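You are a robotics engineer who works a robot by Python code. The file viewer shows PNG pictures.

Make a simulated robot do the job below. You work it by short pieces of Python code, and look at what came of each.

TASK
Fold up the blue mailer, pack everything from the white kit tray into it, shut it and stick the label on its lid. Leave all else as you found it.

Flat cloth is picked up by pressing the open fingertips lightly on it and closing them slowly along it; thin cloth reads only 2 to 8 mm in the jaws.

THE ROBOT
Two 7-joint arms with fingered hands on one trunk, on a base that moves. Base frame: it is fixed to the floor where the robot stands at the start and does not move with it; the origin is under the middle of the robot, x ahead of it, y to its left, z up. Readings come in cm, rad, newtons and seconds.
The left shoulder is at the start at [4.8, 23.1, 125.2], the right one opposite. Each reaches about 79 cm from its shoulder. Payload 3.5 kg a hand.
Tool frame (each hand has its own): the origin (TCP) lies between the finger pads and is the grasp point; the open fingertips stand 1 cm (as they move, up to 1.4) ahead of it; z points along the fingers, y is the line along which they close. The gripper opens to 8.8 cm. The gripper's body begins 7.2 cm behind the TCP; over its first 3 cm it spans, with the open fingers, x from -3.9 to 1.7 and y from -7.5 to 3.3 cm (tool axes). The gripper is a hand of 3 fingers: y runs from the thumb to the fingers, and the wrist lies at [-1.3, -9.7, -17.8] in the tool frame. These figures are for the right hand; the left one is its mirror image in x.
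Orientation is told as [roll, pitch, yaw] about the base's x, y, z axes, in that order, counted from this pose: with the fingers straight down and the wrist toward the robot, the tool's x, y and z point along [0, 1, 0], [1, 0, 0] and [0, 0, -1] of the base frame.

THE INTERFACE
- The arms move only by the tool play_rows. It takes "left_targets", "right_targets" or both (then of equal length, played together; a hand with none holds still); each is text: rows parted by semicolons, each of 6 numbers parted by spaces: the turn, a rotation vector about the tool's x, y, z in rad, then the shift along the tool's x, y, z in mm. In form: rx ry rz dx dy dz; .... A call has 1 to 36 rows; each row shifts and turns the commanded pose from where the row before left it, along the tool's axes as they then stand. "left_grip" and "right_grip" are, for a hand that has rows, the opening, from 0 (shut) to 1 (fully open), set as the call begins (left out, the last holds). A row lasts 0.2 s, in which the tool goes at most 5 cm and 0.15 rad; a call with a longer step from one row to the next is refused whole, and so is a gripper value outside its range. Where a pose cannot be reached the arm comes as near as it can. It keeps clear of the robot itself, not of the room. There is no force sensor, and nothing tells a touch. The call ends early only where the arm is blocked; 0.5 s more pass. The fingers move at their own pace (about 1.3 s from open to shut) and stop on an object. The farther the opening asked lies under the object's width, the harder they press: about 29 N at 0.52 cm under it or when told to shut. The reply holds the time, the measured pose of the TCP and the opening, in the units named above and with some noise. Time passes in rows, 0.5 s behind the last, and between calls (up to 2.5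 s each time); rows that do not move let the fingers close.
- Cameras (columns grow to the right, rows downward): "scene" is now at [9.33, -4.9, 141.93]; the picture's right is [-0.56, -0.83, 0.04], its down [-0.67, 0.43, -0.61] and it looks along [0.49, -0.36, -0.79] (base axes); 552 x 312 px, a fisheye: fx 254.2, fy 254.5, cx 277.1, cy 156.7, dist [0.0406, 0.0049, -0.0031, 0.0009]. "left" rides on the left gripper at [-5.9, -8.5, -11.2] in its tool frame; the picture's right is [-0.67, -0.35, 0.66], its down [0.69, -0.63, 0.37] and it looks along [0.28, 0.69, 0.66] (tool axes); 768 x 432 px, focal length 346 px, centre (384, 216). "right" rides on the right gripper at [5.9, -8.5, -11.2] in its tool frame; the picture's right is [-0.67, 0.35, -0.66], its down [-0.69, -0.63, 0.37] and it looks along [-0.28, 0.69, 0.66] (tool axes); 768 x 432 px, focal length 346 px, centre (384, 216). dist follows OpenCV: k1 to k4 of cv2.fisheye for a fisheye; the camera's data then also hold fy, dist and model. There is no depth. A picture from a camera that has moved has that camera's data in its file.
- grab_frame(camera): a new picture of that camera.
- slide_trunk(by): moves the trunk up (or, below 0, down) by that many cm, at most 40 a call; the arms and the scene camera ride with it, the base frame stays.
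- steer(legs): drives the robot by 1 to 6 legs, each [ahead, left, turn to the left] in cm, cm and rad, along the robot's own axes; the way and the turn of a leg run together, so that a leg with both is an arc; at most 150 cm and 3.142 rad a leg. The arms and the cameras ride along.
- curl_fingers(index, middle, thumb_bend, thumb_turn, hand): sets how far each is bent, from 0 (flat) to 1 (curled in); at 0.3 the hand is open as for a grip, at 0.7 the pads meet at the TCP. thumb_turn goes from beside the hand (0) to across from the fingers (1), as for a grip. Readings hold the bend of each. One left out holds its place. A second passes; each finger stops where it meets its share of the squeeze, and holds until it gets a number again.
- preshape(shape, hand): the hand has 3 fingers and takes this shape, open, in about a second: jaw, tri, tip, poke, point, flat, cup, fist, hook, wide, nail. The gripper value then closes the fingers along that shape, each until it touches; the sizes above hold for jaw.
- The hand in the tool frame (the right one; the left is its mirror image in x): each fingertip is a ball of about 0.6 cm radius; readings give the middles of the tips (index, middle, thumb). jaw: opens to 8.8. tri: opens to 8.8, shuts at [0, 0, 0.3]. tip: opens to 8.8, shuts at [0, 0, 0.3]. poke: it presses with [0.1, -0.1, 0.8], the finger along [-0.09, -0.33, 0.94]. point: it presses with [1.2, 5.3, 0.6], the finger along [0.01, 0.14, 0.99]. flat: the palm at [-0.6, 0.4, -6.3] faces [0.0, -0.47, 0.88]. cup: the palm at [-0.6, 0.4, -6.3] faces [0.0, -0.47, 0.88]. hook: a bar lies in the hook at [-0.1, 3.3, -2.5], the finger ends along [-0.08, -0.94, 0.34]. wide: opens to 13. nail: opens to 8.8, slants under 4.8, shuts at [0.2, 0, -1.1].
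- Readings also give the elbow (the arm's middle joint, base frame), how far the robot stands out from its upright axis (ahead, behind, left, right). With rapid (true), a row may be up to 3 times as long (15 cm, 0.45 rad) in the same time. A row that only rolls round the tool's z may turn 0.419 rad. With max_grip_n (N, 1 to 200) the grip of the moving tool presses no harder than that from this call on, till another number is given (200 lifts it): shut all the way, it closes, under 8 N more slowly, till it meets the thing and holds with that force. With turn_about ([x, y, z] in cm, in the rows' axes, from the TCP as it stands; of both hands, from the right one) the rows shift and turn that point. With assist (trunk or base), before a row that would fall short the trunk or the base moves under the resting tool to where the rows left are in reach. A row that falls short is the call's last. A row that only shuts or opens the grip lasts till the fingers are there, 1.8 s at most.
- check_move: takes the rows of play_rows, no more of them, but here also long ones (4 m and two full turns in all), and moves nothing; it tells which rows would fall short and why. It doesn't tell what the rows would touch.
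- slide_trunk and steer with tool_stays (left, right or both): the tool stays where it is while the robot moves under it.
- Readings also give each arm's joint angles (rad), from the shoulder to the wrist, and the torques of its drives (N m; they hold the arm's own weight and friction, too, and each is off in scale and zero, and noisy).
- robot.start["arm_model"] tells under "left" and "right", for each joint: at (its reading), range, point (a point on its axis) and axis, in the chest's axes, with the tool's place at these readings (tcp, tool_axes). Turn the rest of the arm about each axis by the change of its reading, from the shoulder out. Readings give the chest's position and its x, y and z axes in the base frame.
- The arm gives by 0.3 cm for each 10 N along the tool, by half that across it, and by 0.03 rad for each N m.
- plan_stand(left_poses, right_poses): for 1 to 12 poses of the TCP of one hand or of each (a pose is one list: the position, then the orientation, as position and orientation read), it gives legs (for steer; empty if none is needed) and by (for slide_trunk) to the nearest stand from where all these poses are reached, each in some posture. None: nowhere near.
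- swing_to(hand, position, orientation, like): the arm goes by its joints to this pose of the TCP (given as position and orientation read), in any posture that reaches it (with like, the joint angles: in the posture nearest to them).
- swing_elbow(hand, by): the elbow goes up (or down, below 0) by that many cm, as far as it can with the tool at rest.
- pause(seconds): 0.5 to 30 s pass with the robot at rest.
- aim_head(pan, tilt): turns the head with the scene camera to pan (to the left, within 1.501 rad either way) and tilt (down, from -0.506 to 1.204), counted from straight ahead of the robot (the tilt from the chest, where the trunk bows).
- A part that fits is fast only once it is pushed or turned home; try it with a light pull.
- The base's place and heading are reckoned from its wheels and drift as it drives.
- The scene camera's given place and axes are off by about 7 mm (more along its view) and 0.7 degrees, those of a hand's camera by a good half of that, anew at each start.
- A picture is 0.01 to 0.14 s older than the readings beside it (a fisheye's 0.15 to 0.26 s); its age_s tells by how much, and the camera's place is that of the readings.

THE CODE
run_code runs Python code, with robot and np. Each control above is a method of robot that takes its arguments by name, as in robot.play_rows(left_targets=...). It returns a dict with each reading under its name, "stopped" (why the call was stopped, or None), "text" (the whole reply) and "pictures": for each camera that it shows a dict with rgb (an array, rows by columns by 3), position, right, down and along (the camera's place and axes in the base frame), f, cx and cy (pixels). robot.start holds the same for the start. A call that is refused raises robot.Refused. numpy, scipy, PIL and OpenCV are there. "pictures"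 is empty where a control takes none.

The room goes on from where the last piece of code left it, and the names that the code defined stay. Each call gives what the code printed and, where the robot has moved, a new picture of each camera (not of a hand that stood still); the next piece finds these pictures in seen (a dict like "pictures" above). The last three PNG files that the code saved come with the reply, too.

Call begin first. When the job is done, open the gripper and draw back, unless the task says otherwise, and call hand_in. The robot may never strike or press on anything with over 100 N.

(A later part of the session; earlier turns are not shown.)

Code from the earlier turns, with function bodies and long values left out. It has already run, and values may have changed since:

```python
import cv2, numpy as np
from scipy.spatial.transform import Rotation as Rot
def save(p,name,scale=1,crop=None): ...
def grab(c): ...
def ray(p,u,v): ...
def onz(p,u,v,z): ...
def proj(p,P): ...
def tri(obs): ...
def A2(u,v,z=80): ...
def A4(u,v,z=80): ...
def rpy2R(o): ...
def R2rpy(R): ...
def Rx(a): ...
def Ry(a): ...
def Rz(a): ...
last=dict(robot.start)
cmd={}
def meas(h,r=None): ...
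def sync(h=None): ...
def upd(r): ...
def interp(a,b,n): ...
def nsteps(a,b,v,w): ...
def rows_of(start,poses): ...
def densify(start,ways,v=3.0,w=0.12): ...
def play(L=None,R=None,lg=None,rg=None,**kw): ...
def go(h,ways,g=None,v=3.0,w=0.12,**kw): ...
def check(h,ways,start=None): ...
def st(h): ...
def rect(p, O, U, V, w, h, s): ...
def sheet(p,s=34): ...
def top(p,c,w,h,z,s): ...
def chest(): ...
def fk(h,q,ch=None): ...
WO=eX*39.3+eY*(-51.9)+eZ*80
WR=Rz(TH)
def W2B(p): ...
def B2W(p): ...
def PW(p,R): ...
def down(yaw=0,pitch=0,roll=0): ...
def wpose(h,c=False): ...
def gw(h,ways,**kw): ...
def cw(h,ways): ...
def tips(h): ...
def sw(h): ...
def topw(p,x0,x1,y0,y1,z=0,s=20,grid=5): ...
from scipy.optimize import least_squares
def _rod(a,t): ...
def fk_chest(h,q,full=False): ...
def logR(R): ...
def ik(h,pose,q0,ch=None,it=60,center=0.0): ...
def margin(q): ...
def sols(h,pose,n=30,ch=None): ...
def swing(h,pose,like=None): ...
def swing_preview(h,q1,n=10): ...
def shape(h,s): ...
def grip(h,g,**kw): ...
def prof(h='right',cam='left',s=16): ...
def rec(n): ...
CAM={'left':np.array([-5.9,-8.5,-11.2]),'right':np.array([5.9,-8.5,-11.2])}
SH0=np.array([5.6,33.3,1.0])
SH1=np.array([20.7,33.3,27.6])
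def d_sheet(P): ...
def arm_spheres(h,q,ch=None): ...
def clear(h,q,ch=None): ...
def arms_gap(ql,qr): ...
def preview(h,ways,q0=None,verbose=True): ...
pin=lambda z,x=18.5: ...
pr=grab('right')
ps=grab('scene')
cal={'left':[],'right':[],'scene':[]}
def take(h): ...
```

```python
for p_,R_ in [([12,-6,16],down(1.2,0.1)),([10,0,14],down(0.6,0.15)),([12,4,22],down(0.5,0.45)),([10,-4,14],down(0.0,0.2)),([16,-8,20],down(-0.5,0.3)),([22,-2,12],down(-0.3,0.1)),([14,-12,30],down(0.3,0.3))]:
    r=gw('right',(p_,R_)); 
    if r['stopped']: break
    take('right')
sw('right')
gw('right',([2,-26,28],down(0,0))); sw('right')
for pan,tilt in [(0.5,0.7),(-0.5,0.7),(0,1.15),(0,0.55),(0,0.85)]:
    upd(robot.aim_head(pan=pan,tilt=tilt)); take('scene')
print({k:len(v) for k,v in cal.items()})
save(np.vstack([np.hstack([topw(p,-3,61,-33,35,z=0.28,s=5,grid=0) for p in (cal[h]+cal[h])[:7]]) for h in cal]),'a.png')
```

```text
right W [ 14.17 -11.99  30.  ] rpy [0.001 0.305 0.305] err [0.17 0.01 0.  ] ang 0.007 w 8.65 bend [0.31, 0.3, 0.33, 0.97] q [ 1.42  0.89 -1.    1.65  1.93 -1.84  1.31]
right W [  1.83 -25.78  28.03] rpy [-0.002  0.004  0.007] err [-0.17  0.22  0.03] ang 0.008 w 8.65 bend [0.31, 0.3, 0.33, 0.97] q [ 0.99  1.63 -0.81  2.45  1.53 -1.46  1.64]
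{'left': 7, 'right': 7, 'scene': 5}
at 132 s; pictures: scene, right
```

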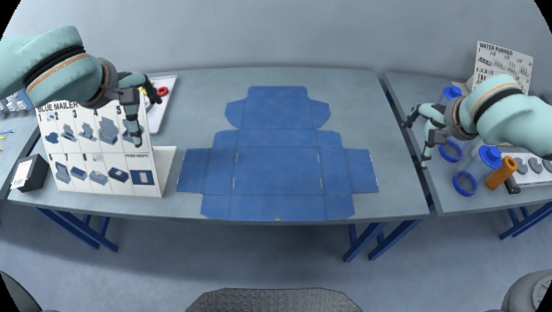

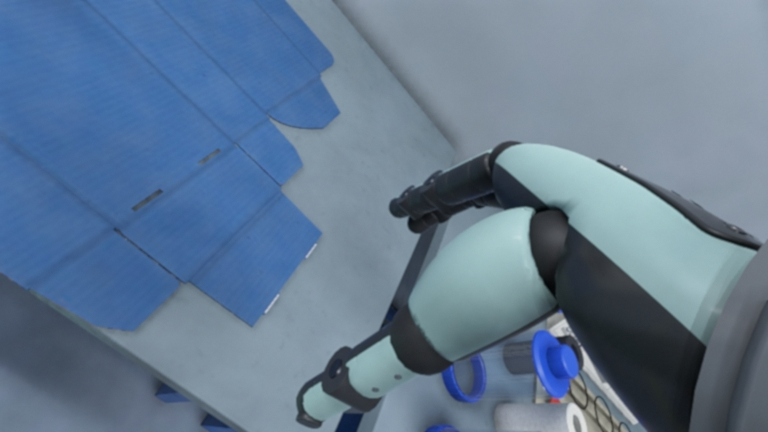

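```python
HB=8.6; 
def mir(P): return [(x,-y) for x,y in P]
PAN={}
PAN['base']=[(-HB,-13.3),(HB,-13.3),(HB,13.3),(-HB,13.3)]
PAN['front']=[(-HB,-13.0),(-HB,13.0),(-16.4,13.0),(-16.4,-13.0)]
PAN['back']=[(HB,-13.0),(HB,13.0),(16.55,13.0),(16.55,-13.0)]
PAN['lid']=[(16.55,-12.15),(16.55,12.15),(33.3,12.15),(33.3,-12.15)]
PAN['tuck']=[(33.3,11.65),(38.6,11.65),(39.6,11.4),(40.35,10.65),(40.6,9.65),(40.6,-9.65),(40.35,-10.65),(39.6,-11.4),(38.6,-11.65),(33.3,-11.65)]
for s_,f in(('L',lambda P:P),('R',mir)):
    PAN['fear'+s_]=f([(-8.8,13.0),(-8.8,20.6),(-9.2,21.0),(-14.65,21.0),(-15.85,18.5),(-16.25,13.0)])
    PAN['bear'+s_]=f([(8.8,13.0),(8.8,20.6),(9.2,21.0),(14.65,21.0),(15.85,18.5),(16.25,13.0)])
    PAN['outer'+s_]=f([(-HB,13.3),(HB,13.3),(HB,21.2),(-HB,21.2)])
    PAN['spine'+s_]=f([(-8.25,21.2),(8.25,21.2),(8.25,21.75),(-8.25,21.75)])
    PAN['inner'+s_]=f([(-8.25,21.75),(8.25,21.75),(7.95,29.55),(-7.95,29.55)])
    PAN['dust'+s_]=f([(16.75,12.15),(17.3,14.0),(19.0,16.0),(21.3,17.7),(23.8,19.1),(30.25,19.1),(32.5,12.15)])
SLOTS=[(sx*4.53,sy*12.64) for sx in(-1,1) for sy in(-1,1)]
box=dict(c=np.array([15.43,-0.04]),a=-0.0113)
def bx(p,b=None):
    b=b or box; p=np.array(p,float)
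    return p@Rz(b['a']).T+np.array([b['c'][0],b['c'][1],0])
def blank_mask(x0,x1,y0,y1,s):
    S=s*4; im=np.zeros((int((x1-x0)*S),int((y1-y0)*S)),np.uint8)
    def px(P): Q=bx([(x,y,0) for x,y in P]); return np.round(np.stack([(y1-Q[:,1])*S-.5,(x1-Q[:,0])*S-.5],1)).astype(np.int32)
    for P in PAN.values(): cv2.fillPoly(im,[px(P)],255)
    for x,y in SLOTS: cv2.fillPoly(im,[px([(x-1.78,y-.24),(x+1.78,y-.24),(x+1.78,y+.24),(x-1.78,y+.24)])],0)
    return cv2.resize(im,None,fx=.25,fy=.25,interpolation=cv2.INTER_AREA).astype(np.float32)/255
def blueness(im):
    f=im.astype(np.float32)+3; return (f[...,2]-f[...,0])/f.sum(2)
FE=[(x,y) for x,y in SLOTS]
for sy in(1,-1): FE+=[(-8,29.55*sy),(8,29.55*sy),(15.2,20*sy),(30.25,19.1*sy),(40,11*sy),(33,12*sy),(-15.2,20*sy),(8.4,21.3*sy),(-8.4,21.3*sy)]
FE=np.array([(x,y,0.28) for x,y in FE])
handmask={}
hm=np.zeros((432,768),np.uint8); cv2.fillPoly(hm,[np.array([(0,225),(150,150),(250,130),(390,185),(375,290),(480,390),(480,432),(0,432)])],1); handmask['left']=hm; handmask['right']=hm[:,::-1].copy(); handmask['scene']=np.zeros((312,552),np.uint8)
obs=[]
s=16
for h in cal:
  for vi,p in enumerate(cal[h]):
    for fi,f in enumerate(FE):
        c=bx(f); c[:2]=np.round(c[:2]*s)/s; H=2.5;M=2.0
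        cs=proj(p,[W2B(c+np.array([a,b,0])) for a in(-H,0,H) for b in(-H,0,H)])
        hh,ww=handmask[h].shape
        if (W2B(c)-p['position'])@p['along']<5 or cs.min()<2 or cs[:,0].max()>ww-3 or cs[:,1].max()>hh-3: continue
        if handmask[h][cs[:,1].astype(int),cs[:,0].astype(int)].any(): continue
        T=cv2.GaussianBlur(blank_mask(c[0]-H,c[0]+H,c[1]-H,c[1]+H,s),(0,0),2 if h!='scene' else 4)
        I=cv2.GaussianBlur(blueness(topw(p,c[0]-H-M,c[0]+H+M,c[1]-H-M,c[1]+H+M,z=0.28,s=s,grid=0)),(0,0),1.5)
        m=cv2.matchTemplate(I,T,cv2.TM_CCOEFF_NORMED); _,mx,_,(u,v)=cv2.minMaxLoc(m)
        if mx<0.85 or min(u,v)==0 or max(u,v)>=m.shape[0]-1: continue
        du=0.5*(m[v,u-1]-m[v,u+1])/(m[v,u-1]-2*m[v,u]+m[v,u+1]); dv=0.5*(m[v-1,u]-m[v+1,u])/(m[v-1,u]-2*m[v,u]+m[v+1,u])
        X=bx(f)+np.array([M-(v+dv)/s,M-(u+du)/s,0])
        obs.append((h,vi,fi,proj(p,W2B(X))[0]))
print(len(obs),{h:sum(o[0]==h for o in obs) for h in cal})
def corr(p,d):
    C=np.array([p['right'],p['down'],p['along']]).T; q=dict(p)
    q['position']=np.array(p['position'])+C@d[:3]; C2=C@Rot.from_rotvec(d[3:6]).as_matrix()
    q['right'],q['down'],q['along']=C2.T; return q
HS=['left','right','scene']; vidx={(h,i):k for k,(h,i) in enumerate([(h,i) for h in HS for i in range(len(cal[h]))])}
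def res(x):
    d={h:x[6*i:6*i+6] for i,h in enumerate(HS)}; z=x[18]; F=x[19:19+2*len(FE)].reshape(-1,2); V=x[19+2*len(FE):].reshape(-1,6)
    pc={k:corr(cal[k[0]][k[1]],d[k[0]]+V[i]) for k,i in vidx.items()}
    r=[(proj(pc[h,vi],W2B([F[fi,0],F[fi,1],z]))[0]-uv)/0.6 for h,vi,fi,uv in obs]
    pr=[np.r_[d[h][:3]/(0.3 if h!='scene' else .6),d[h][3:]/(0.005 if h!='scene' else .01)] for h in HS]
    return np.concatenate(r+pr+[[(z-0.28)/0.1],((F-bx(FE)[:,:2])/2).ravel(),(V/np.array([.04,.04,.04,.002,.002,.002])).ravel()])
x0=np.r_[np.zeros(18),0.28,bx(FE)[:,:2].ravel(),np.zeros(6*len(vidx))]
sol=least_squares(res,x0,loss='soft_l1',max_nfev=15,x_scale='jac')
x=sol.x; CC={h:x[6*i:6*i+6] for i,h in enumerate(HS)}
for h in HS: print(h,CC[h].round(4))
print('z',x[18],'rms',np.sqrt(np.mean(res(x0)[:2*len(obs)]**2))*.6,np.sqrt(np.mean(sol.fun[:2*len(obs)]**2))*.6)
F=x[19:19+2*len(FE)].reshape(-1,2); print(np.c_[FE[:,:2],F-bx(FE)[:,:2]])
```

```text
166 {'left': 33, 'right': 29, 'scene': 104}
left [ 0.308 -0.056  0.273 -0.002  0.001 -0.001]
right [-0.094  0.03   0.284  0.003  0.     0.003]
scene [ 0.615  0.512  0.434 -0.004  0.007  0.005]
z 0.3262806994501399 rms 2.603327397837708 0.11631979684717993
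[[ -4.53  -12.64   -0.178   0.121]
 [ -4.53   12.64   -0.252  -0.262]
 [  4.53  -12.64   -0.34    0.137]
 [  4.53   12.64   -0.376  -0.243]
 [ -8.     29.55   -0.166  -0.433]
 [  8.     29.55   -0.539  -0.404]
 [ 15.2    20.     -0.566  -0.316]
 [ 30.25   19.1    -0.886  -0.254]
 [ 40.     11.     -1.03   -0.155]
 [ 33.     12.     -0.855  -0.14 ]
 [-15.2    20.     -0.078  -0.386]
 [  8.4    21.3    -0.516  -0.313]
 [ -8.4    21.3    -0.263  -0.364]
 [ -8.    -29.55   -0.142   0.307]
 [  8.    -29.55   -0.35    0.282]
 [ 15.2   -20.     -0.459   0.276]
 [ 30.25  -19.1    -0.939   0.286]
 [ 40.    -11.     -1.058   0.23 ]
 [ 33.    -12.     -0.807   0.224]
 [-15.2   -20.      0.046   0.158]
 [  8.4   -21.3    -0.395   0.255]
 [ -8.4   -21.3    -0.122   0.173]]
at 132 s; pictures: none, as the robot has not moved
```

```python
def grab(c):
    r=upd(robot.grab_frame(camera=c)); return corr(r['pictures'][c],CC[c])
def f_(x): return (x[3]*FE[:,:2]@Rz(x[2])[:2,:2].T+x[:2]-F).ravel()
s_=least_squares(f_,[15,0,0,1]); print(s_.x,np.abs(s_.fun).max())
k=s_.x[3]; box=dict(c=s_.x[:2].copy(),a=s_.x[2])
PAN={n:[(round(x*k,2),round(y*k,2)) for x,y in P] for n,P in PAN.items()}; SLOTS=[(x*k,y*k) for x,y in SLOTS]
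for n in PAN:
    if not n.endswith('R'): print(n,[(float(a),float(b)) for a,b in PAN[n]])
HB=PAN['base'][1][0]
ZT=0.3
# hinge tree: name:(parent, point, axis) ; positive angle folds up/in
HG={'front':('base',(-HB,0),(0,1)),'back':('base',(HB,0),(0,-1)),'lid':('back',(PAN['lid'][0][0],0),(0,-1)),'tuck':('lid',(PAN['tuck'][0][0],0),(0,-1))}
for s_,sg in(('L',1),('R',-1)):
    for n,par in(('fear','front'),('bear','back'),('outer','base'),('spine','outer'+s_),('inner','spine'+s_),('dust','lid')):
        HG[n+s_]=(par,(0,PAN[n+s_][0][1]),(sg,0))
ang={n:0. for n in HG}
def Tpan(n,a=None,b=None):
    a=a or ang; b=b or box
    if n=='base': return Rz(b['a']),np.array([b['c'][0],b['c'][1],b.get('z',0.22)])
    par,pt,ax=HG[n]; R,t=Tpan(par,a,b); Ri=_rod(np.array([ax[0],ax[1],0.]),np.radians(a[n])); p=np.array([pt[0],pt[1],0.])
    return R@Ri,t+R@(p-Ri@p)
def pp(n,pts,a=None,b=None):
    R,t=Tpan(n,a,b); pts=np.array(pts,float)
    if pts.shape[-1]==2: pts=np.concatenate([pts,np.zeros(pts.shape[:-1]+(1,))],-1)
    return pts@R.T+t
def overlay(p,a=None,b=None,scale=2,names=None,crop=None,col=(255,255,0),pts=None):
    im=cv2.resize(p['rgb'],None,fx=scale,fy=scale,interpolation=cv2.INTER_CUBIC).copy()
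    for n in (names if names is not None else PAN):
        V=pp(n,PAN[n],a,b); V=np.vstack([np.linspace(V[i],V[(i+1)%len(V)],8) for i in range(len(V))]); B=np.array([W2B(v) for v in V])
        ok=(B-p['position'])@p['along']>2; q=(proj(p,B)+.5)*scale-.5
        for i in range(len(q)-1):
            if ok[i] and ok[i+1] and np.abs(q[i:i+2]).max()<5000: cv2.line(im,tuple(np.round(q[i]*16).astype(int)),tuple(np.round(q[i+1]*16).astype(int)),col,1,cv2.LINE_AA,4)
    for P in (pts if pts is not None else []):
        q=(proj(p,W2B(P))[0]+.5)*scale-.5; cv2.circle(im,tuple(np.round(q).astype(int)),4,(255,0,0),1)
    if crop is not None: x0,y0,x1,y1=[int(c*scale) for c in crop]; im=im[y0:y1,x0:x1]
    return im
ps=grab('scene');pl=grab('left');pr=grab('right')
save(overlay(ps,scale=4,crop=(140,50,440,260)),'a.png'); save(overlay(pl),'b.png')
save(topw(corr(cal['left'][3],CC['left']),-4,12,-16,16,z=0.1,s=40,grid=1),'c.png')
```

```text
[15.107 -0.099 -0.009  0.985] 0.19553249515180227
base [(-8.47, -13.1), (8.47, -13.1), (8.47, 13.1), (-8.47, 13.1)]
front [(-8.47, -12.8), (-8.47, 12.8), (-16.15, 12.8), (-16.15, -12.8)]
back [(8.47, -12.8), (8.47, 12.8), (16.3, 12.8), (16.3, -12.8)]
lid [(16.3, -11.96), (16.3, 11.96), (32.79, 11.96), (32.79, -11.96)]
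tuck [(32.79, 11.47), (38.01, 11.47), (38.99, 11.22), (39.73, 10.49), (39.98, 9.5), (39.98, -9.5), (39.73, -10.49), (38.99, -11.22), (38.01, -11.47), (32.79, -11.47)]
fearL [(-8.66, 12.8), (-8.66, 20.28), (-9.06, 20.68), (-14.42, 20.68), (-15.61, 18.22), (-16.0, 12.8)]
bearL [(8.66, 12.8), (8.66, 20.28), (9.06, 20.68), (14.42, 20.68), (15.61, 18.22), (16.0, 12.8)]
outerL [(-8.47, 13.1), (8.47, 13.1), (8.47, 20.87), (-8.47, 20.87)]
spineL [(-8.12, 20.87), (8.12, 20.87), (8.12, 21.42), (-8.12, 21.42)]
innerL [(-8.12, 21.42), (8.12, 21.42), (7.83, 29.1), (-7.83, 29.1)]
dustL [(16.49, 11.96), (17.03, 13.78), (18.71, 15.75), (20.97, 17.43), (23.43, 18.81), (29.79, 18.81), (32.0, 11.96)]
at 132 s; pictures: a.png, b.png, c.png
```

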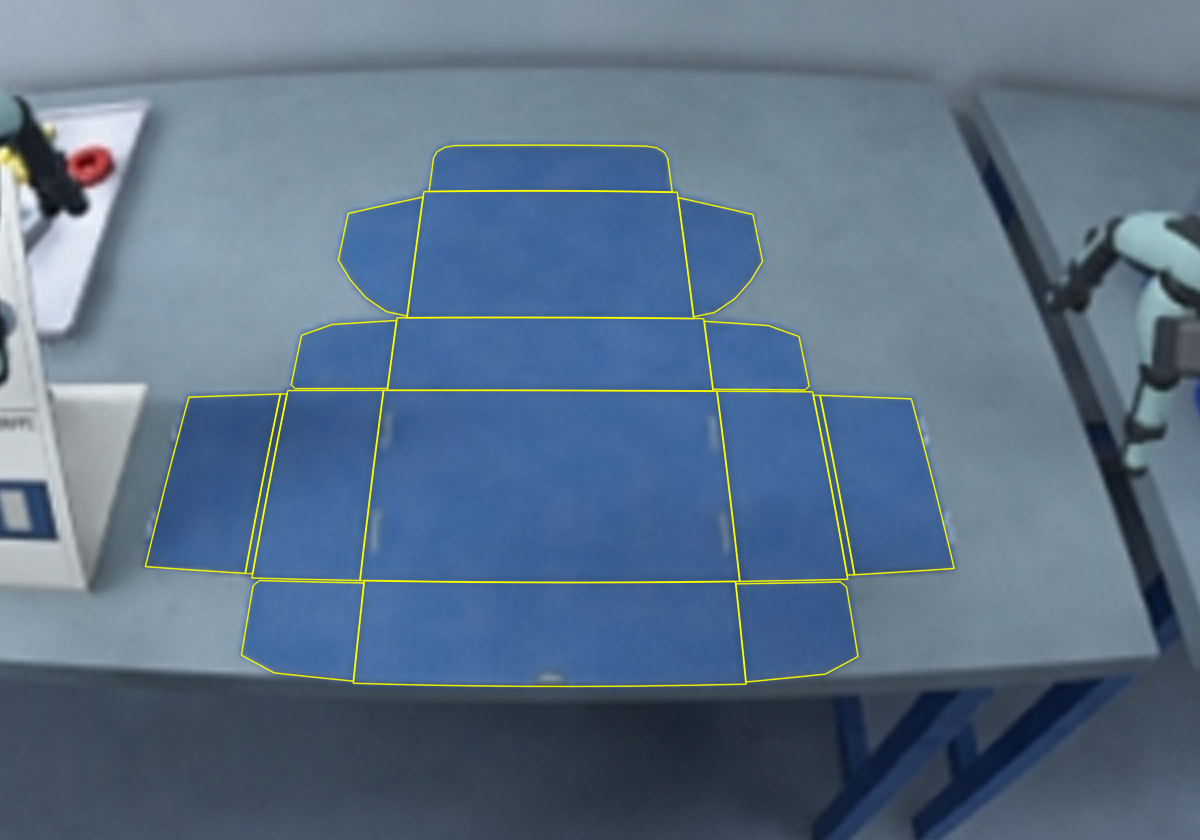

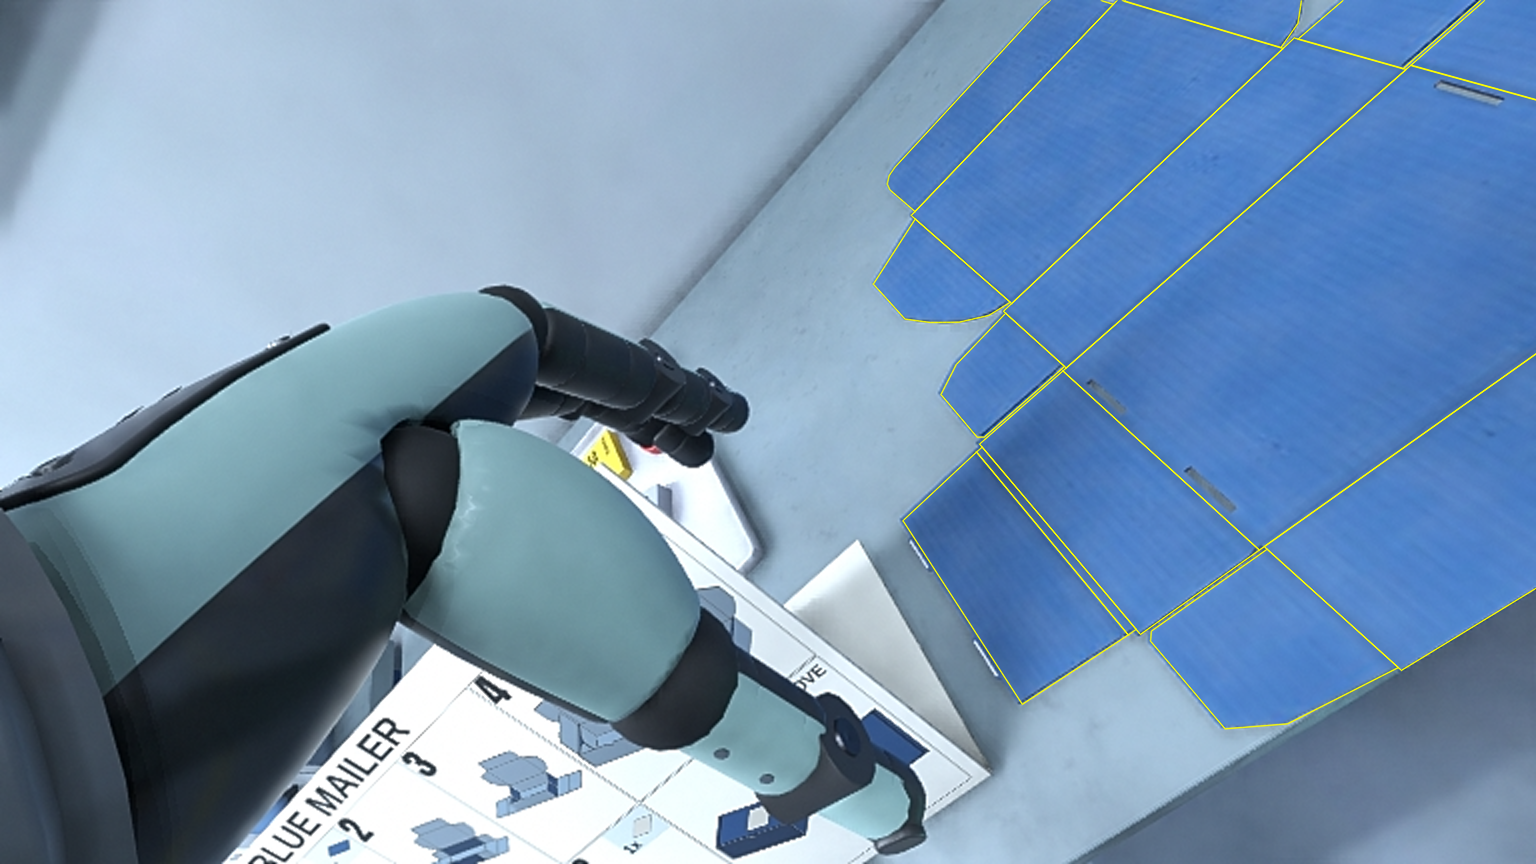

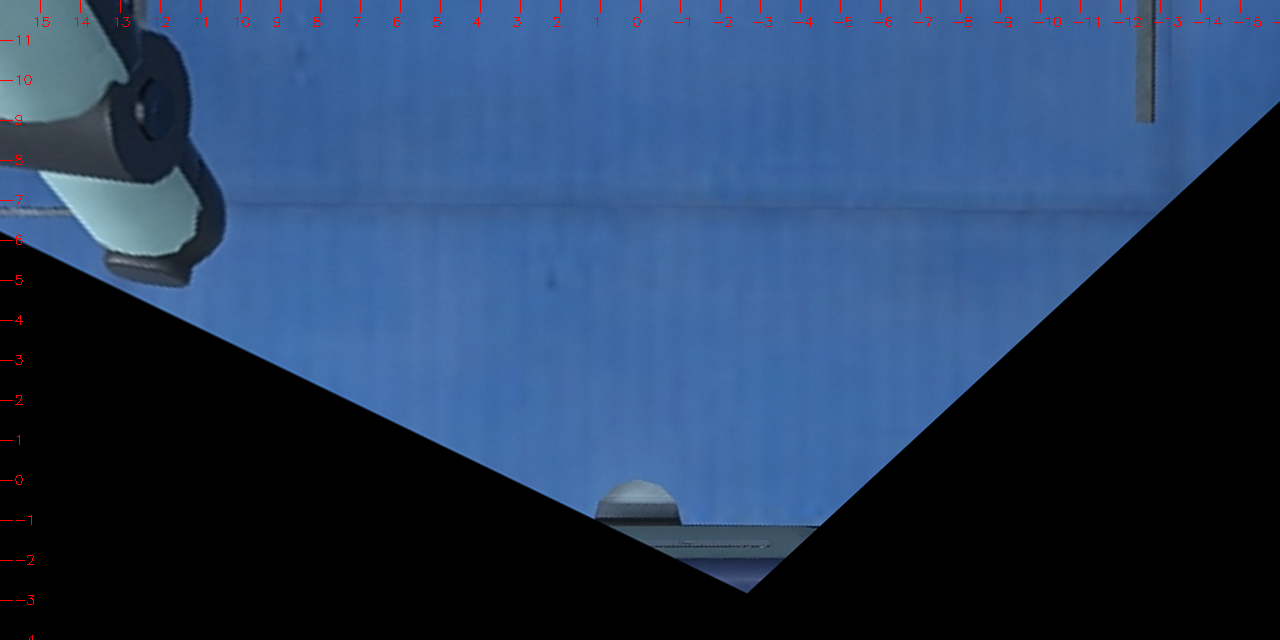

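```python
def at(P,R,t): return (np.array(P,float)-R@np.array(t,float),R)
shape('right','flat'); robot.pause(seconds=0.5); upd(robot.pause(seconds=0.5)); print(last['right_fingertips'])
tM=np.array(last['right_fingertips'][1]); 
Rf=down(0.15,0.1)
preview('right',[at([13,-1,10],Rf,tM),at([13,-1,1],Rf,tM)])
gw('right',[at([13,-1,10],Rf,tM),at([13,-1,1.8],Rf,tM)]); sw('right')
for z in [1.4,1.1,0.8,0.5,0.2]:
    gw('right',at([13,-1,z],Rf,tM)); p,_=wpose('right'); print(z,(p-wpose('right',1)[0]).round(2),tips('right')[:,2].round(2),last['right_fingertips'],last['right_joint torques'])
```

```text
[[0.97, 8.14, -2.11], [-0.9, 8.86, -1.64], [3.39, 4.69, -4.01]]
right preview {'sheet': 30.6, 'table': 4.9, 'jars': 14.9, 'wall': 63.6} gap 18.8 ikerr 0.0 margin 0.07 q [ 0.9   0.51 -1.35  1.74  0.81 -1.52  1.84]
right W [ 3.66 -1.29  0.89] rpy [0.001 0.103 0.154] err [-0.33  0.16 -0.16] ang 0.005 w 8.06 bend [0.0, 0.0, 0.7, 0.0] q [ 0.91  0.51 -1.34  1.77  0.84 -1.56  1.85]
1.4 [-0.11  0.16 -0.04] [1.87 1.33 4.12] [[0.97, 8.14, -2.11], [-0.9, 8.86, -1.64], [3.39, 4.69, -4.01]] [11.17, 2.51, 4.36, 3.3, -0.34, 0.1, 0.07]
1.1 [-0.2   0.02 -0.12] [1.49 0.95 3.74] [[0.97, 8.14, -2.11], [-0.9, 8.86, -1.64], [3.39, 4.69, -4.01]] [11.34, 1.57, 4.45, 3.17, -0.34, 0.06, 0.08]
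0.8 [-0.35  0.12 -0.19] [1.18 0.73 3.41] [[0.97, 8.14, -2.11], [-0.87, 8.96, -1.74], [3.39, 4.69, -4.01]] [10.39, 2.48, 3.94, 2.98, -0.24, 0.08, 0.1]
0.5 [-0.15  0.14  0.03] [1.12 0.68 3.34] [[0.97, 8.14, -2.11], [-0.87, 8.96, -1.74], [3.39, 4.69, -4.01]] [9.72, 2.78, 3.26, 2.42, 0.0, 0.17, 0.02]
0.2 [-0.18  0.04  0.06] [0.93 0.65 3.11] [[0.97, 8.14, -2.11], [-0.92, 9.17, -1.92], [3.39, 4.69, -4.01]] [9.29, 3.06, 3.15, 2.26, 0.37, 0.24, 0.01]
at 141 s; pictures: scene, right
```

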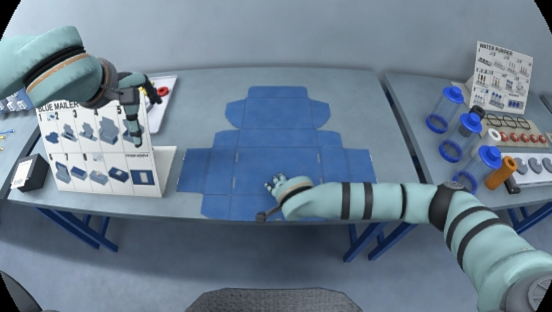

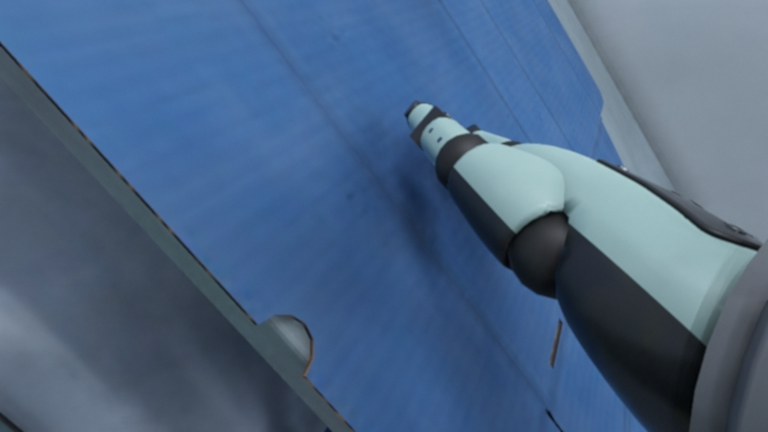

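```python
gw('right',at([10.5,-1,0.1],Rf,tM),v=0.5); sw('right'); print(tips('right'))
def look(a=None,cams=('scene','left','right'),crop=(140,30,440,260),**kw):
    global ps,pl,pr
    ps=grab('scene');pl=grab('left');pr=grab('right')
    if 'scene' in cams: save(overlay(ps,a,scale=4,crop=crop,**kw),'a.png')
    if 'left' in cams: save(overlay(pl,a,scale=1.6,**kw),'b.png')
    if 'right' in cams: save(overlay(pr,a,scale=1.6,**kw),'c.png')
look(cams=('scene','left'))
```

```text
right W [ 1.69 -1.41 -0.46] rpy [-0.003  0.079  0.151] err [0.21 0.04 0.19] ang 0.021 w 8.06 bend [0.0, 0.0, 0.7, 0.0] q [ 0.86  0.51 -1.38  1.81  0.75 -1.58  1.91]
[[ 9.733  0.796  0.998]
 [10.889 -0.92   0.653]
 [ 6.115  2.699  3.157]]
at 143 s; pictures: scene, right, a.png, b.png
```

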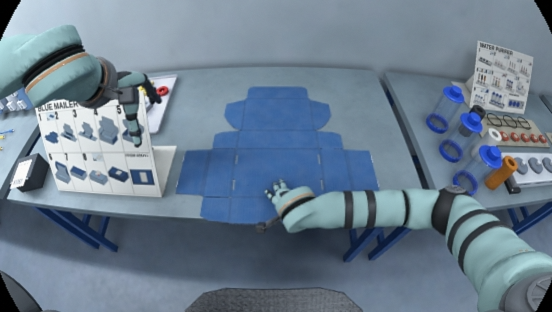

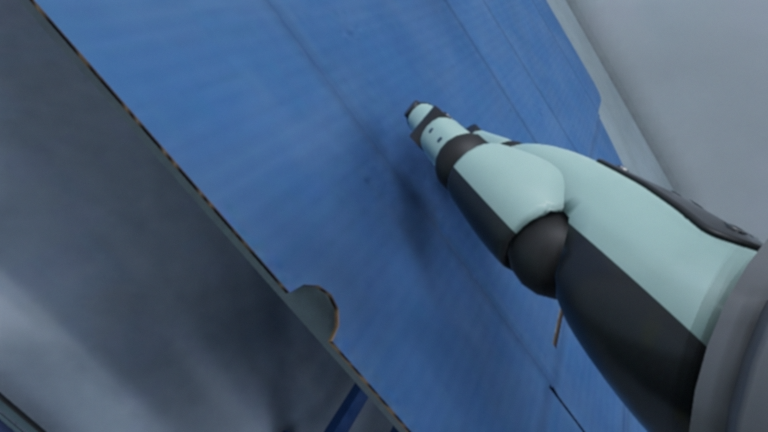

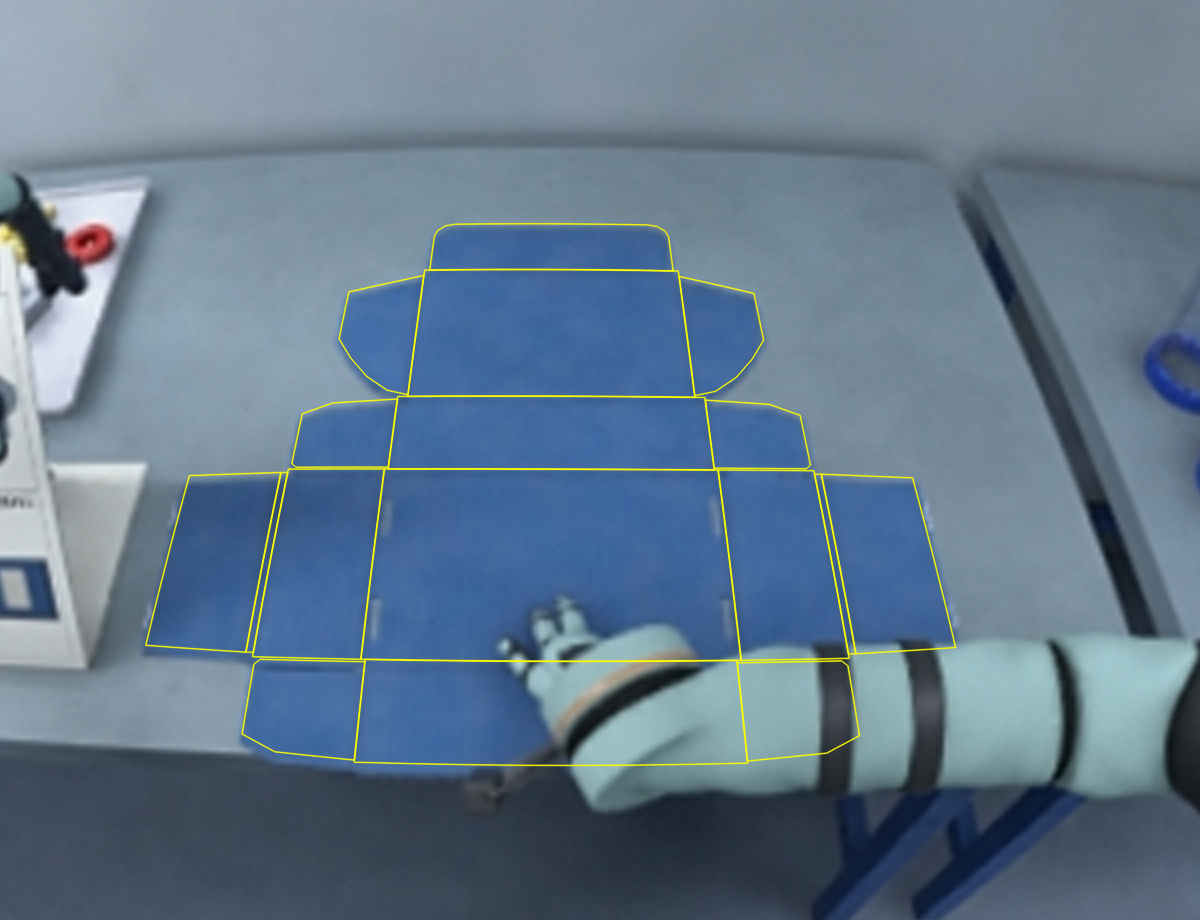

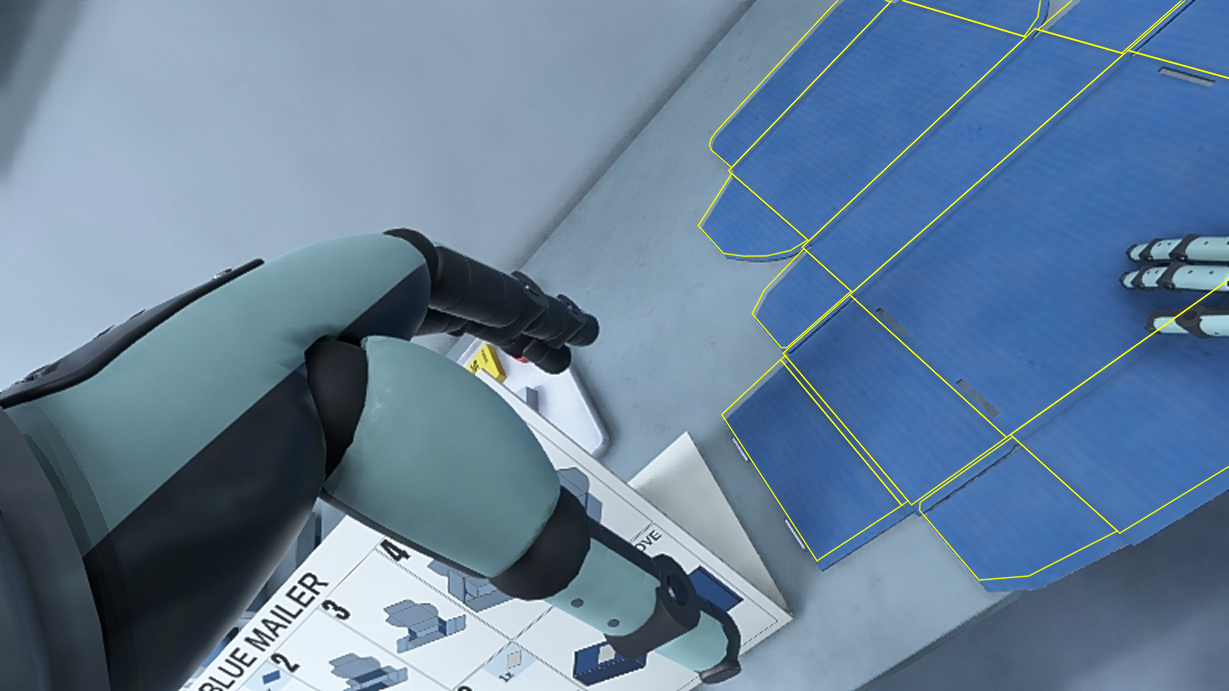

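```python
from scipy.ndimage import map_coordinates
def projW(p,V): return proj(p,WO+np.atleast_2d(V)@WR.T)
def render_mask(p,a,b):
    hh,ww=p['rgb'].shape[:2]; m=np.zeros((hh,ww),np.uint8)
    for n in PAN:
        V=pp(n,PAN[n],a,b); V=np.vstack([np.linspace(V[i],V[(i+1)%len(V)],5) for i in range(len(V))])
        if ((WO+V@WR.T-p['position'])@p['along']).min()<1: continue
        cv2.fillPoly(m,[np.round(np.clip(projW(p,V),-9000,9000)*8).astype(np.int32)],1,shift=3)
    return m
def fit(pics,free=('x','y','a'),names=None,rng_px=(10,6,3,3),apply=True,verbose=True):
    global box,ang
    def unpack(x):
        b=dict(box);b['c']=np.array(box['c'],float);a=dict(ang)
        for k,v in zip(free,x):
            if k=='x': b['c'][0]=v
            elif k=='y': b['c'][1]=v
            elif k=='a': b['a']=v/30
            else: a[k]=v*5
        return a,b
    x=np.array([box['c'][0] if k=='x' else box['c'][1] if k=='y' else box['a']*30 if k=='a' else ang[k]/5 for k in free],float); x0=x.copy()
    Bs=[cv2.GaussianBlur(blueness(p['rgb']),(0,0),0.8) for p in pics]
    for R_ in rng_px:
        a,b=unpack(x); C=[]
        for p,B in zip(pics,Bs):
            m=render_mask(p,a,b); hh,ww=m.shape; rr=R_*(0.6 if p.get('model')=='fisheye' else 1.3)
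            for n in (names or PAN):
                P=np.array(PAN[n]); 
                for i in range(len(P)):
                    A_,B_=P[i],P[(i+1)%len(P)]; L=np.linalg.norm(B_-A_)
                    if L<1.5: continue
                    ts=(np.arange(int(L/0.8))+.5)/int(L/0.8); S=A_+ts[:,None]*(B_-A_)
                    V=pp(n,S,a,b)
                    if ((WO+V@WR.T-p['position'])@p['along']).min()<2: continue
                    q=projW(p,V); q2=projW(p,pp(n,S+(B_-A_)/L*0.1,a,b)); t=q2-q; t/=np.linalg.norm(t,axis=1)[:,None]+1e-9; N=np.c_[t[:,1],-t[:,0]]
                    for s,u,nn in zip(S,q,N):
                        if not(rr+5<u[0]<ww-rr-6 and rr+5<u[1]<hh-rr-6): continue
                        m1=m[int(round(u[1]+3*nn[1])),int(round(u[0]+3*nn[0]))]; m2=m[int(round(u[1]-3*nn[1])),int(round(u[0]-3*nn[0]))]
                        if m1==m2: continue
                        if m1: nn=-nn
                        d=np.arange(-rr-2,rr+2.01,0.25); v=map_coordinates(B,[u[1]+d*nn[1],u[0]+d*nn[0]],order=1)
                        g=v[:-12]-v[12:]; j=g.argmax()
                        if g[j]<0.07 or v[j]<0.17 or v[j+12]>0.17 or j in(0,len(g)-1): continue
                        C.append((p,n,s,u+nn*d[j+6],nn))
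        groups={}
        for p,n,s,u,nn in C: groups.setdefault((id(p),n),[p,n,[],[],[]]); g=groups[id(p),n]; g[2].append(s);g[3].append(u);g[4].append(nn)
        def res(x):
            a,b=unpack(x)
            return np.concatenate([((projW(p,pp(n,np.array(s),a,b))-np.array(u))*np.array(nn)).sum(1) for p,n,s,u,nn in groups.values()]+[(x-x0)*0.05])
        so=least_squares(res,x,loss='cauchy',f_scale=0.8); x=so.x
    a,b=unpack(x)
    if apply: ang,box=a,b
    if verbose: print('fit',b['c'].round(2),round(b['a'],4),{k:round(a[k],1) for k in free if k in a},'n',len(C),'med',np.median(np.abs(so.fun)).round(2))
    return a,b
gw('right',[at([10.5,-1,4],Rf,tM),at([-4,-5,5],Rf,tM)])
ps=grab('scene');pl=grab('left'); box['c'][0]-=0.7; fit([ps,pl])
pin=lambda z,x=18.5,y=1:([x,y,z],down(-1.1,0))
preview('left',[([10,10,25],down(-0.6,0)),pin(10),pin(1)])
gw('left',[([10,10,25],down(-0.6,0)),pin(10),pin(2.5)],g=0.45); gw('left',pin(0.95),v=0.7); sw('left')
look(cams=('scene',))
```

```text
fit [14.28  0.01] -0.0075 {} n 358 med 0.34
left preview {'sheet': 13.6, 'table': 9.8, 'jars': 51.5, 'wall': 46.9} gap 21.5 ikerr 8.57 margin 0.02 q [ 1.64  0.38 -2.3   1.08 -1.36  0.   -2.98]
left W [18.4   0.98  1.25] rpy [ 0.001 -0.006 -1.1  ] err [-0.1  -0.02  0.3 ] ang 0.006 w 4.05 bend [0.52, 0.52, 0.5, 1.0] q [ 1.62  0.18 -2.5   0.9  -2.35 -0.39 -1.58]
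at 150 s; pictures: scene, right, left, a.png
```

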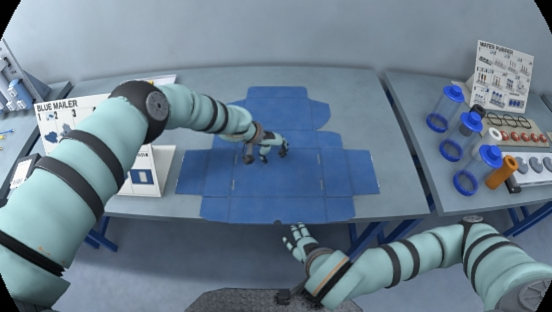

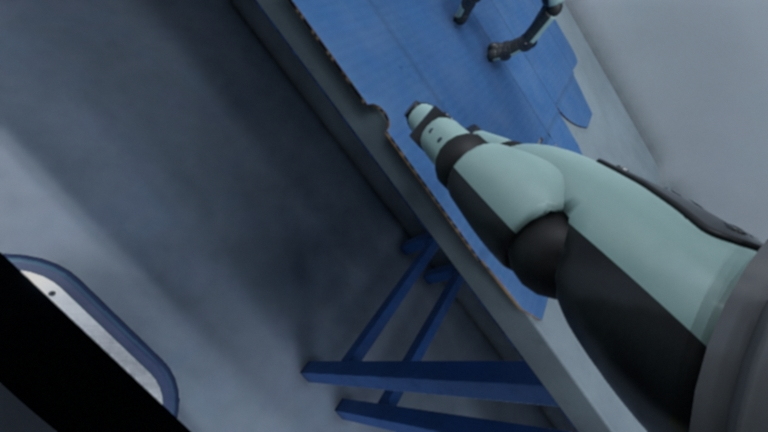

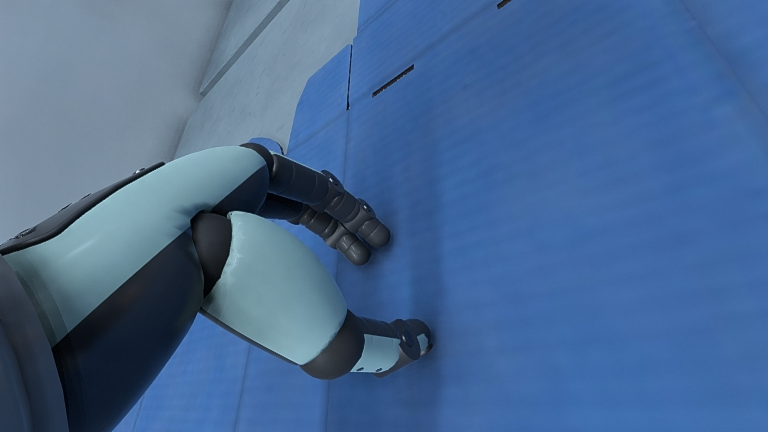

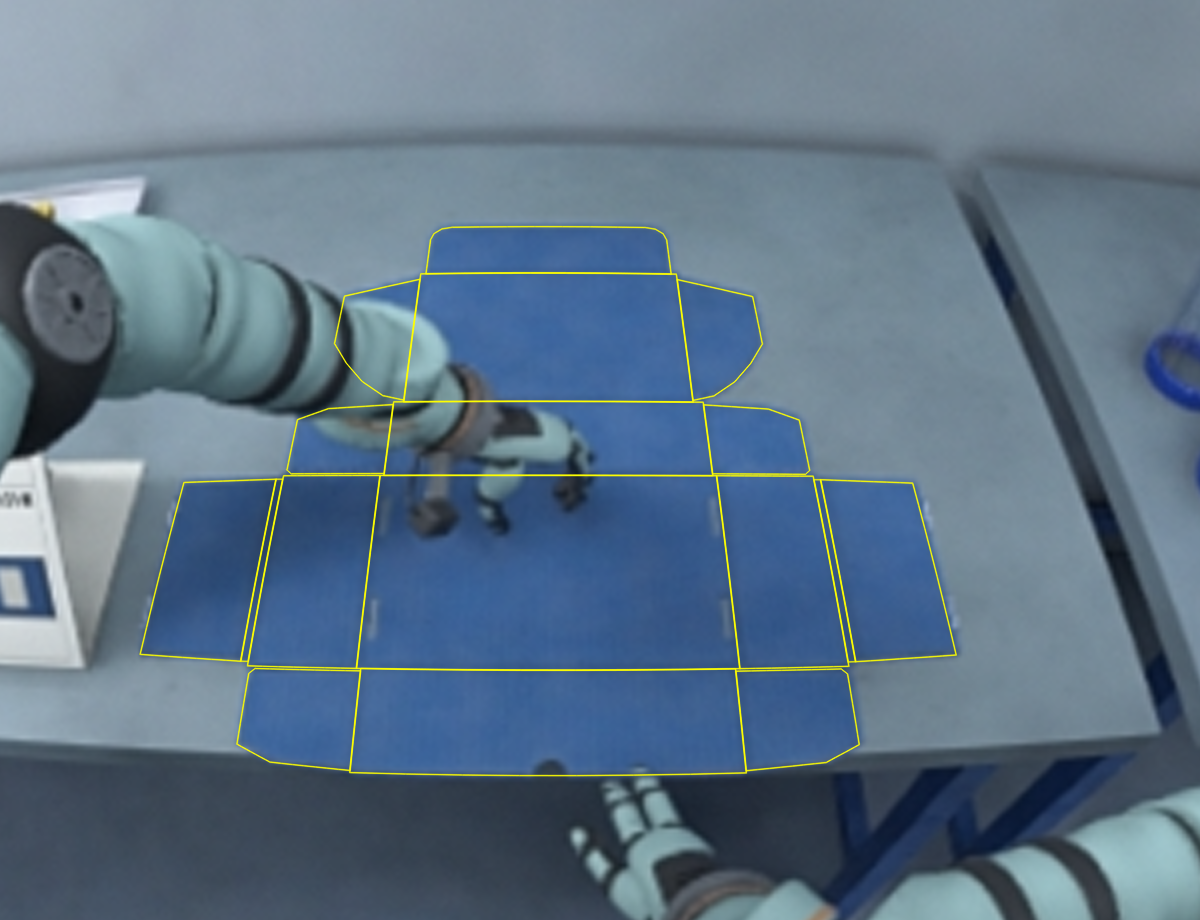

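```python
Rf=down(0.25,-0.05)
ways=[at([-4,-4.5,-1.6],Rf,tM),at([-1.4,-4.5,-1.6],Rf,tM)]
print(cw('right',ways)); preview('right',ways)
gw('right',ways,v=1.5); sw('right'); print(tips('right'))
gw('right',[at([-1.35,-4.5,0.9],Rf,tM),at([-0.4,-4.5,2.0],Rf,tM)],v=0.6); sw('right'); print(tips('right'),last['right_joint torques'])
look(cams=('scene','right'))
```

```text
every row is in reach
right fingertips at the last pose, as now bent (base frame): [[50.1, -42.7, 78.7], [51.7, -43.9, 78.3], [45.8, -42.4, 80.4]]
right preview {'sheet': 39.3, 'table': 7.0, 'jars': 15.0, 'wall': 78.8} gap 18.6 ikerr 0.01 margin 0.25 q [ 0.71  0.65 -1.69  2.1   0.33 -1.66  2.18]
right W [-10.41  -5.81  -3.89] rpy [ 0.001 -0.045  0.254] err [-0.29 -0.02 -0.21] ang 0.007 w 8.06 bend [0.0, 0.0, 0.7, 0.0] q [ 0.72  0.64 -1.71  2.09  0.33 -1.66  2.2 ]
[[-2.871 -2.858 -1.415]
 [-1.642 -4.512 -1.923]
 [-6.897 -1.405  0.33 ]]
right W [-9.27 -5.97 -0.23] rpy [ 0.002 -0.047  0.253] err [-0.15 -0.17 -0.15] ang 0.005 w 8.06 bend [0.0, 0.0, 0.7, 0.0] q [ 0.76  0.69 -1.64  2.2   0.44 -1.74  2.17]
[[-1.732 -3.025  2.262]
 [-0.48  -4.807  1.743]
 [-5.759 -1.57   4.003]] [10.74, 3.33, 5.26, 3.83, -1.33, -0.62, 0.07]
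at 154 s; pictures: scene, right, a.png, c.png
```

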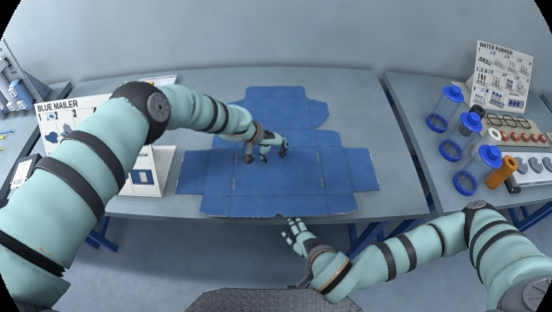

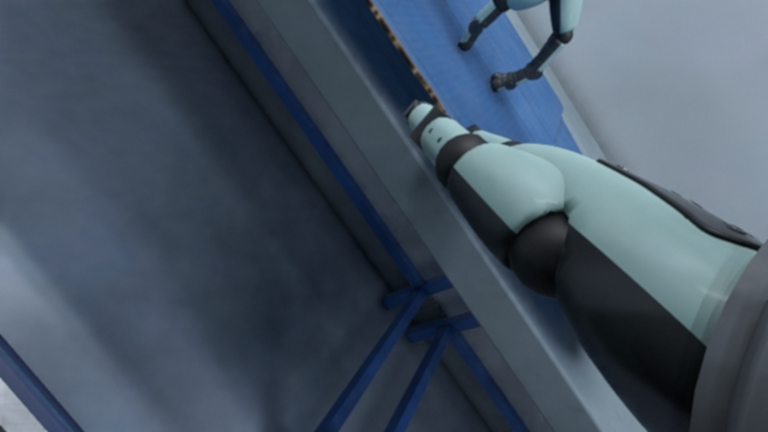

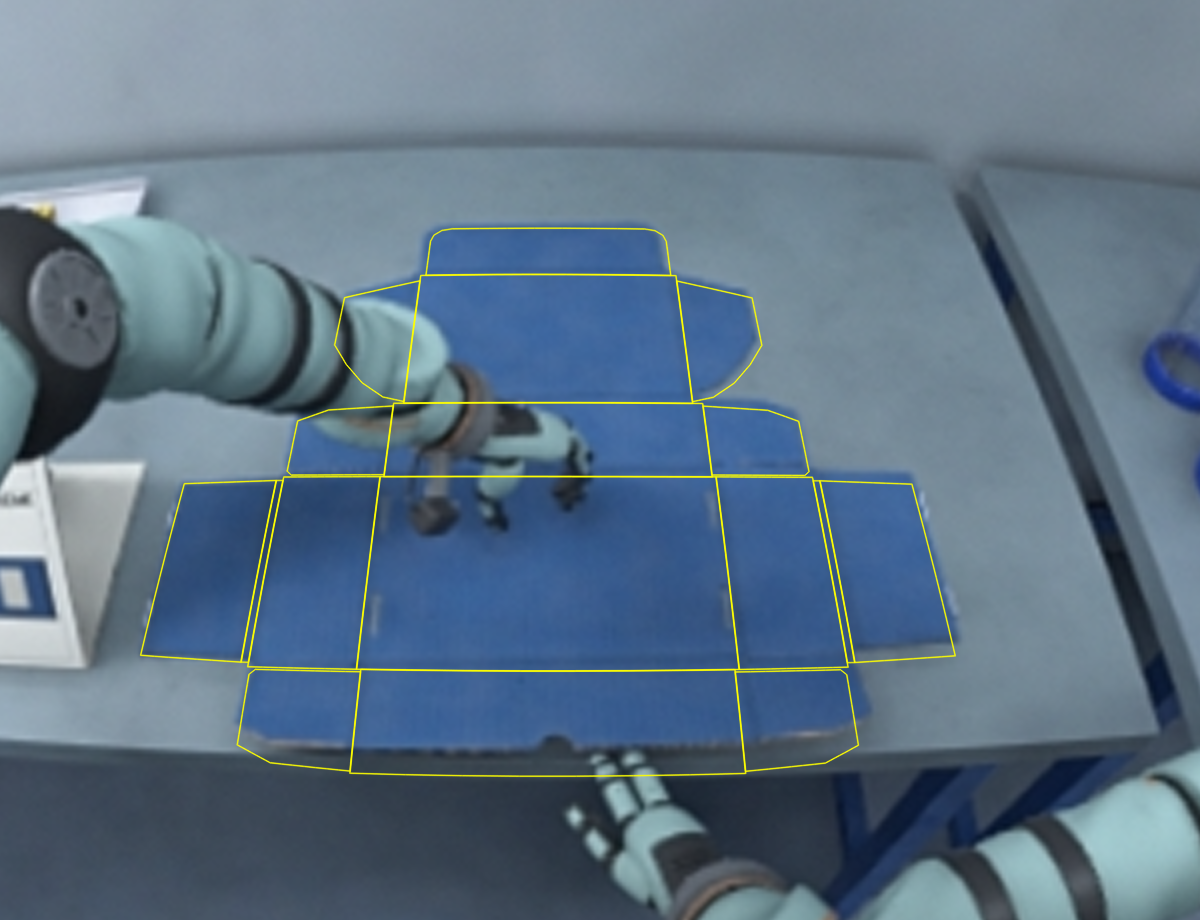

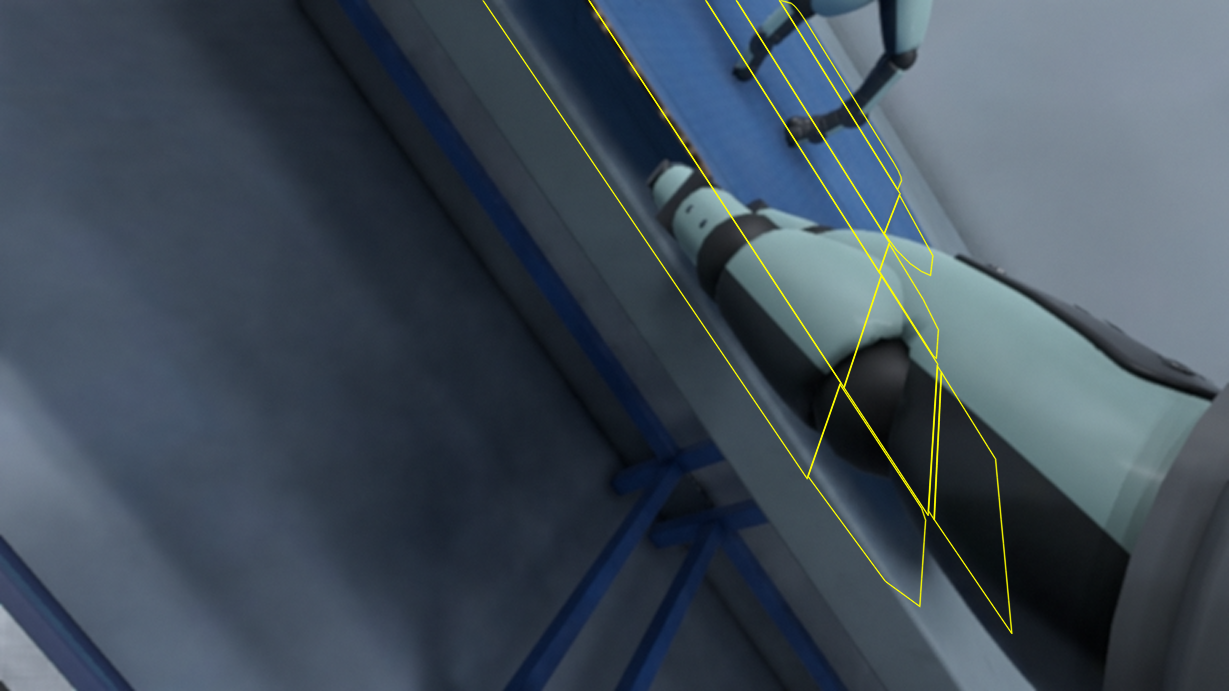

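```python
ang['front']=15
fit([ps,pl],free=('x','y','a'),names=['lid','tuck','dustL','dustR','bearR','bearL'])
fit([ps,pl],free=('front',),names=['front','fearL','fearR'])
look(cams=('scene','left')); sw('left'); print(tips('left'),last['left_joint torques'])
```

```text
fit [14.99 -0.3 ] 0.0187 {} n 107 med 0.3
fit [14.99 -0.3 ] 0.0187 {'front': np.float64(18.1)} n 61 med 0.45
left W [18.5   0.97  1.39] rpy [ 0.002  0.    -1.096] err [ 0.   -0.03  0.44] ang 0.004 w 3.88 bend [0.52, 0.52, 0.53, 1.0] q [ 1.62  0.17 -2.52  0.89 -2.35 -0.4  -1.56]
[[19.238 -1.62   1.019]
 [20.429 -0.918  1.122]
 [17.567  3.447  1.131]] [8.0, 0.75, -0.85, 0.56, -0.26, -0.41, 0.11]
at 154 s; pictures: a.png, b.png
```

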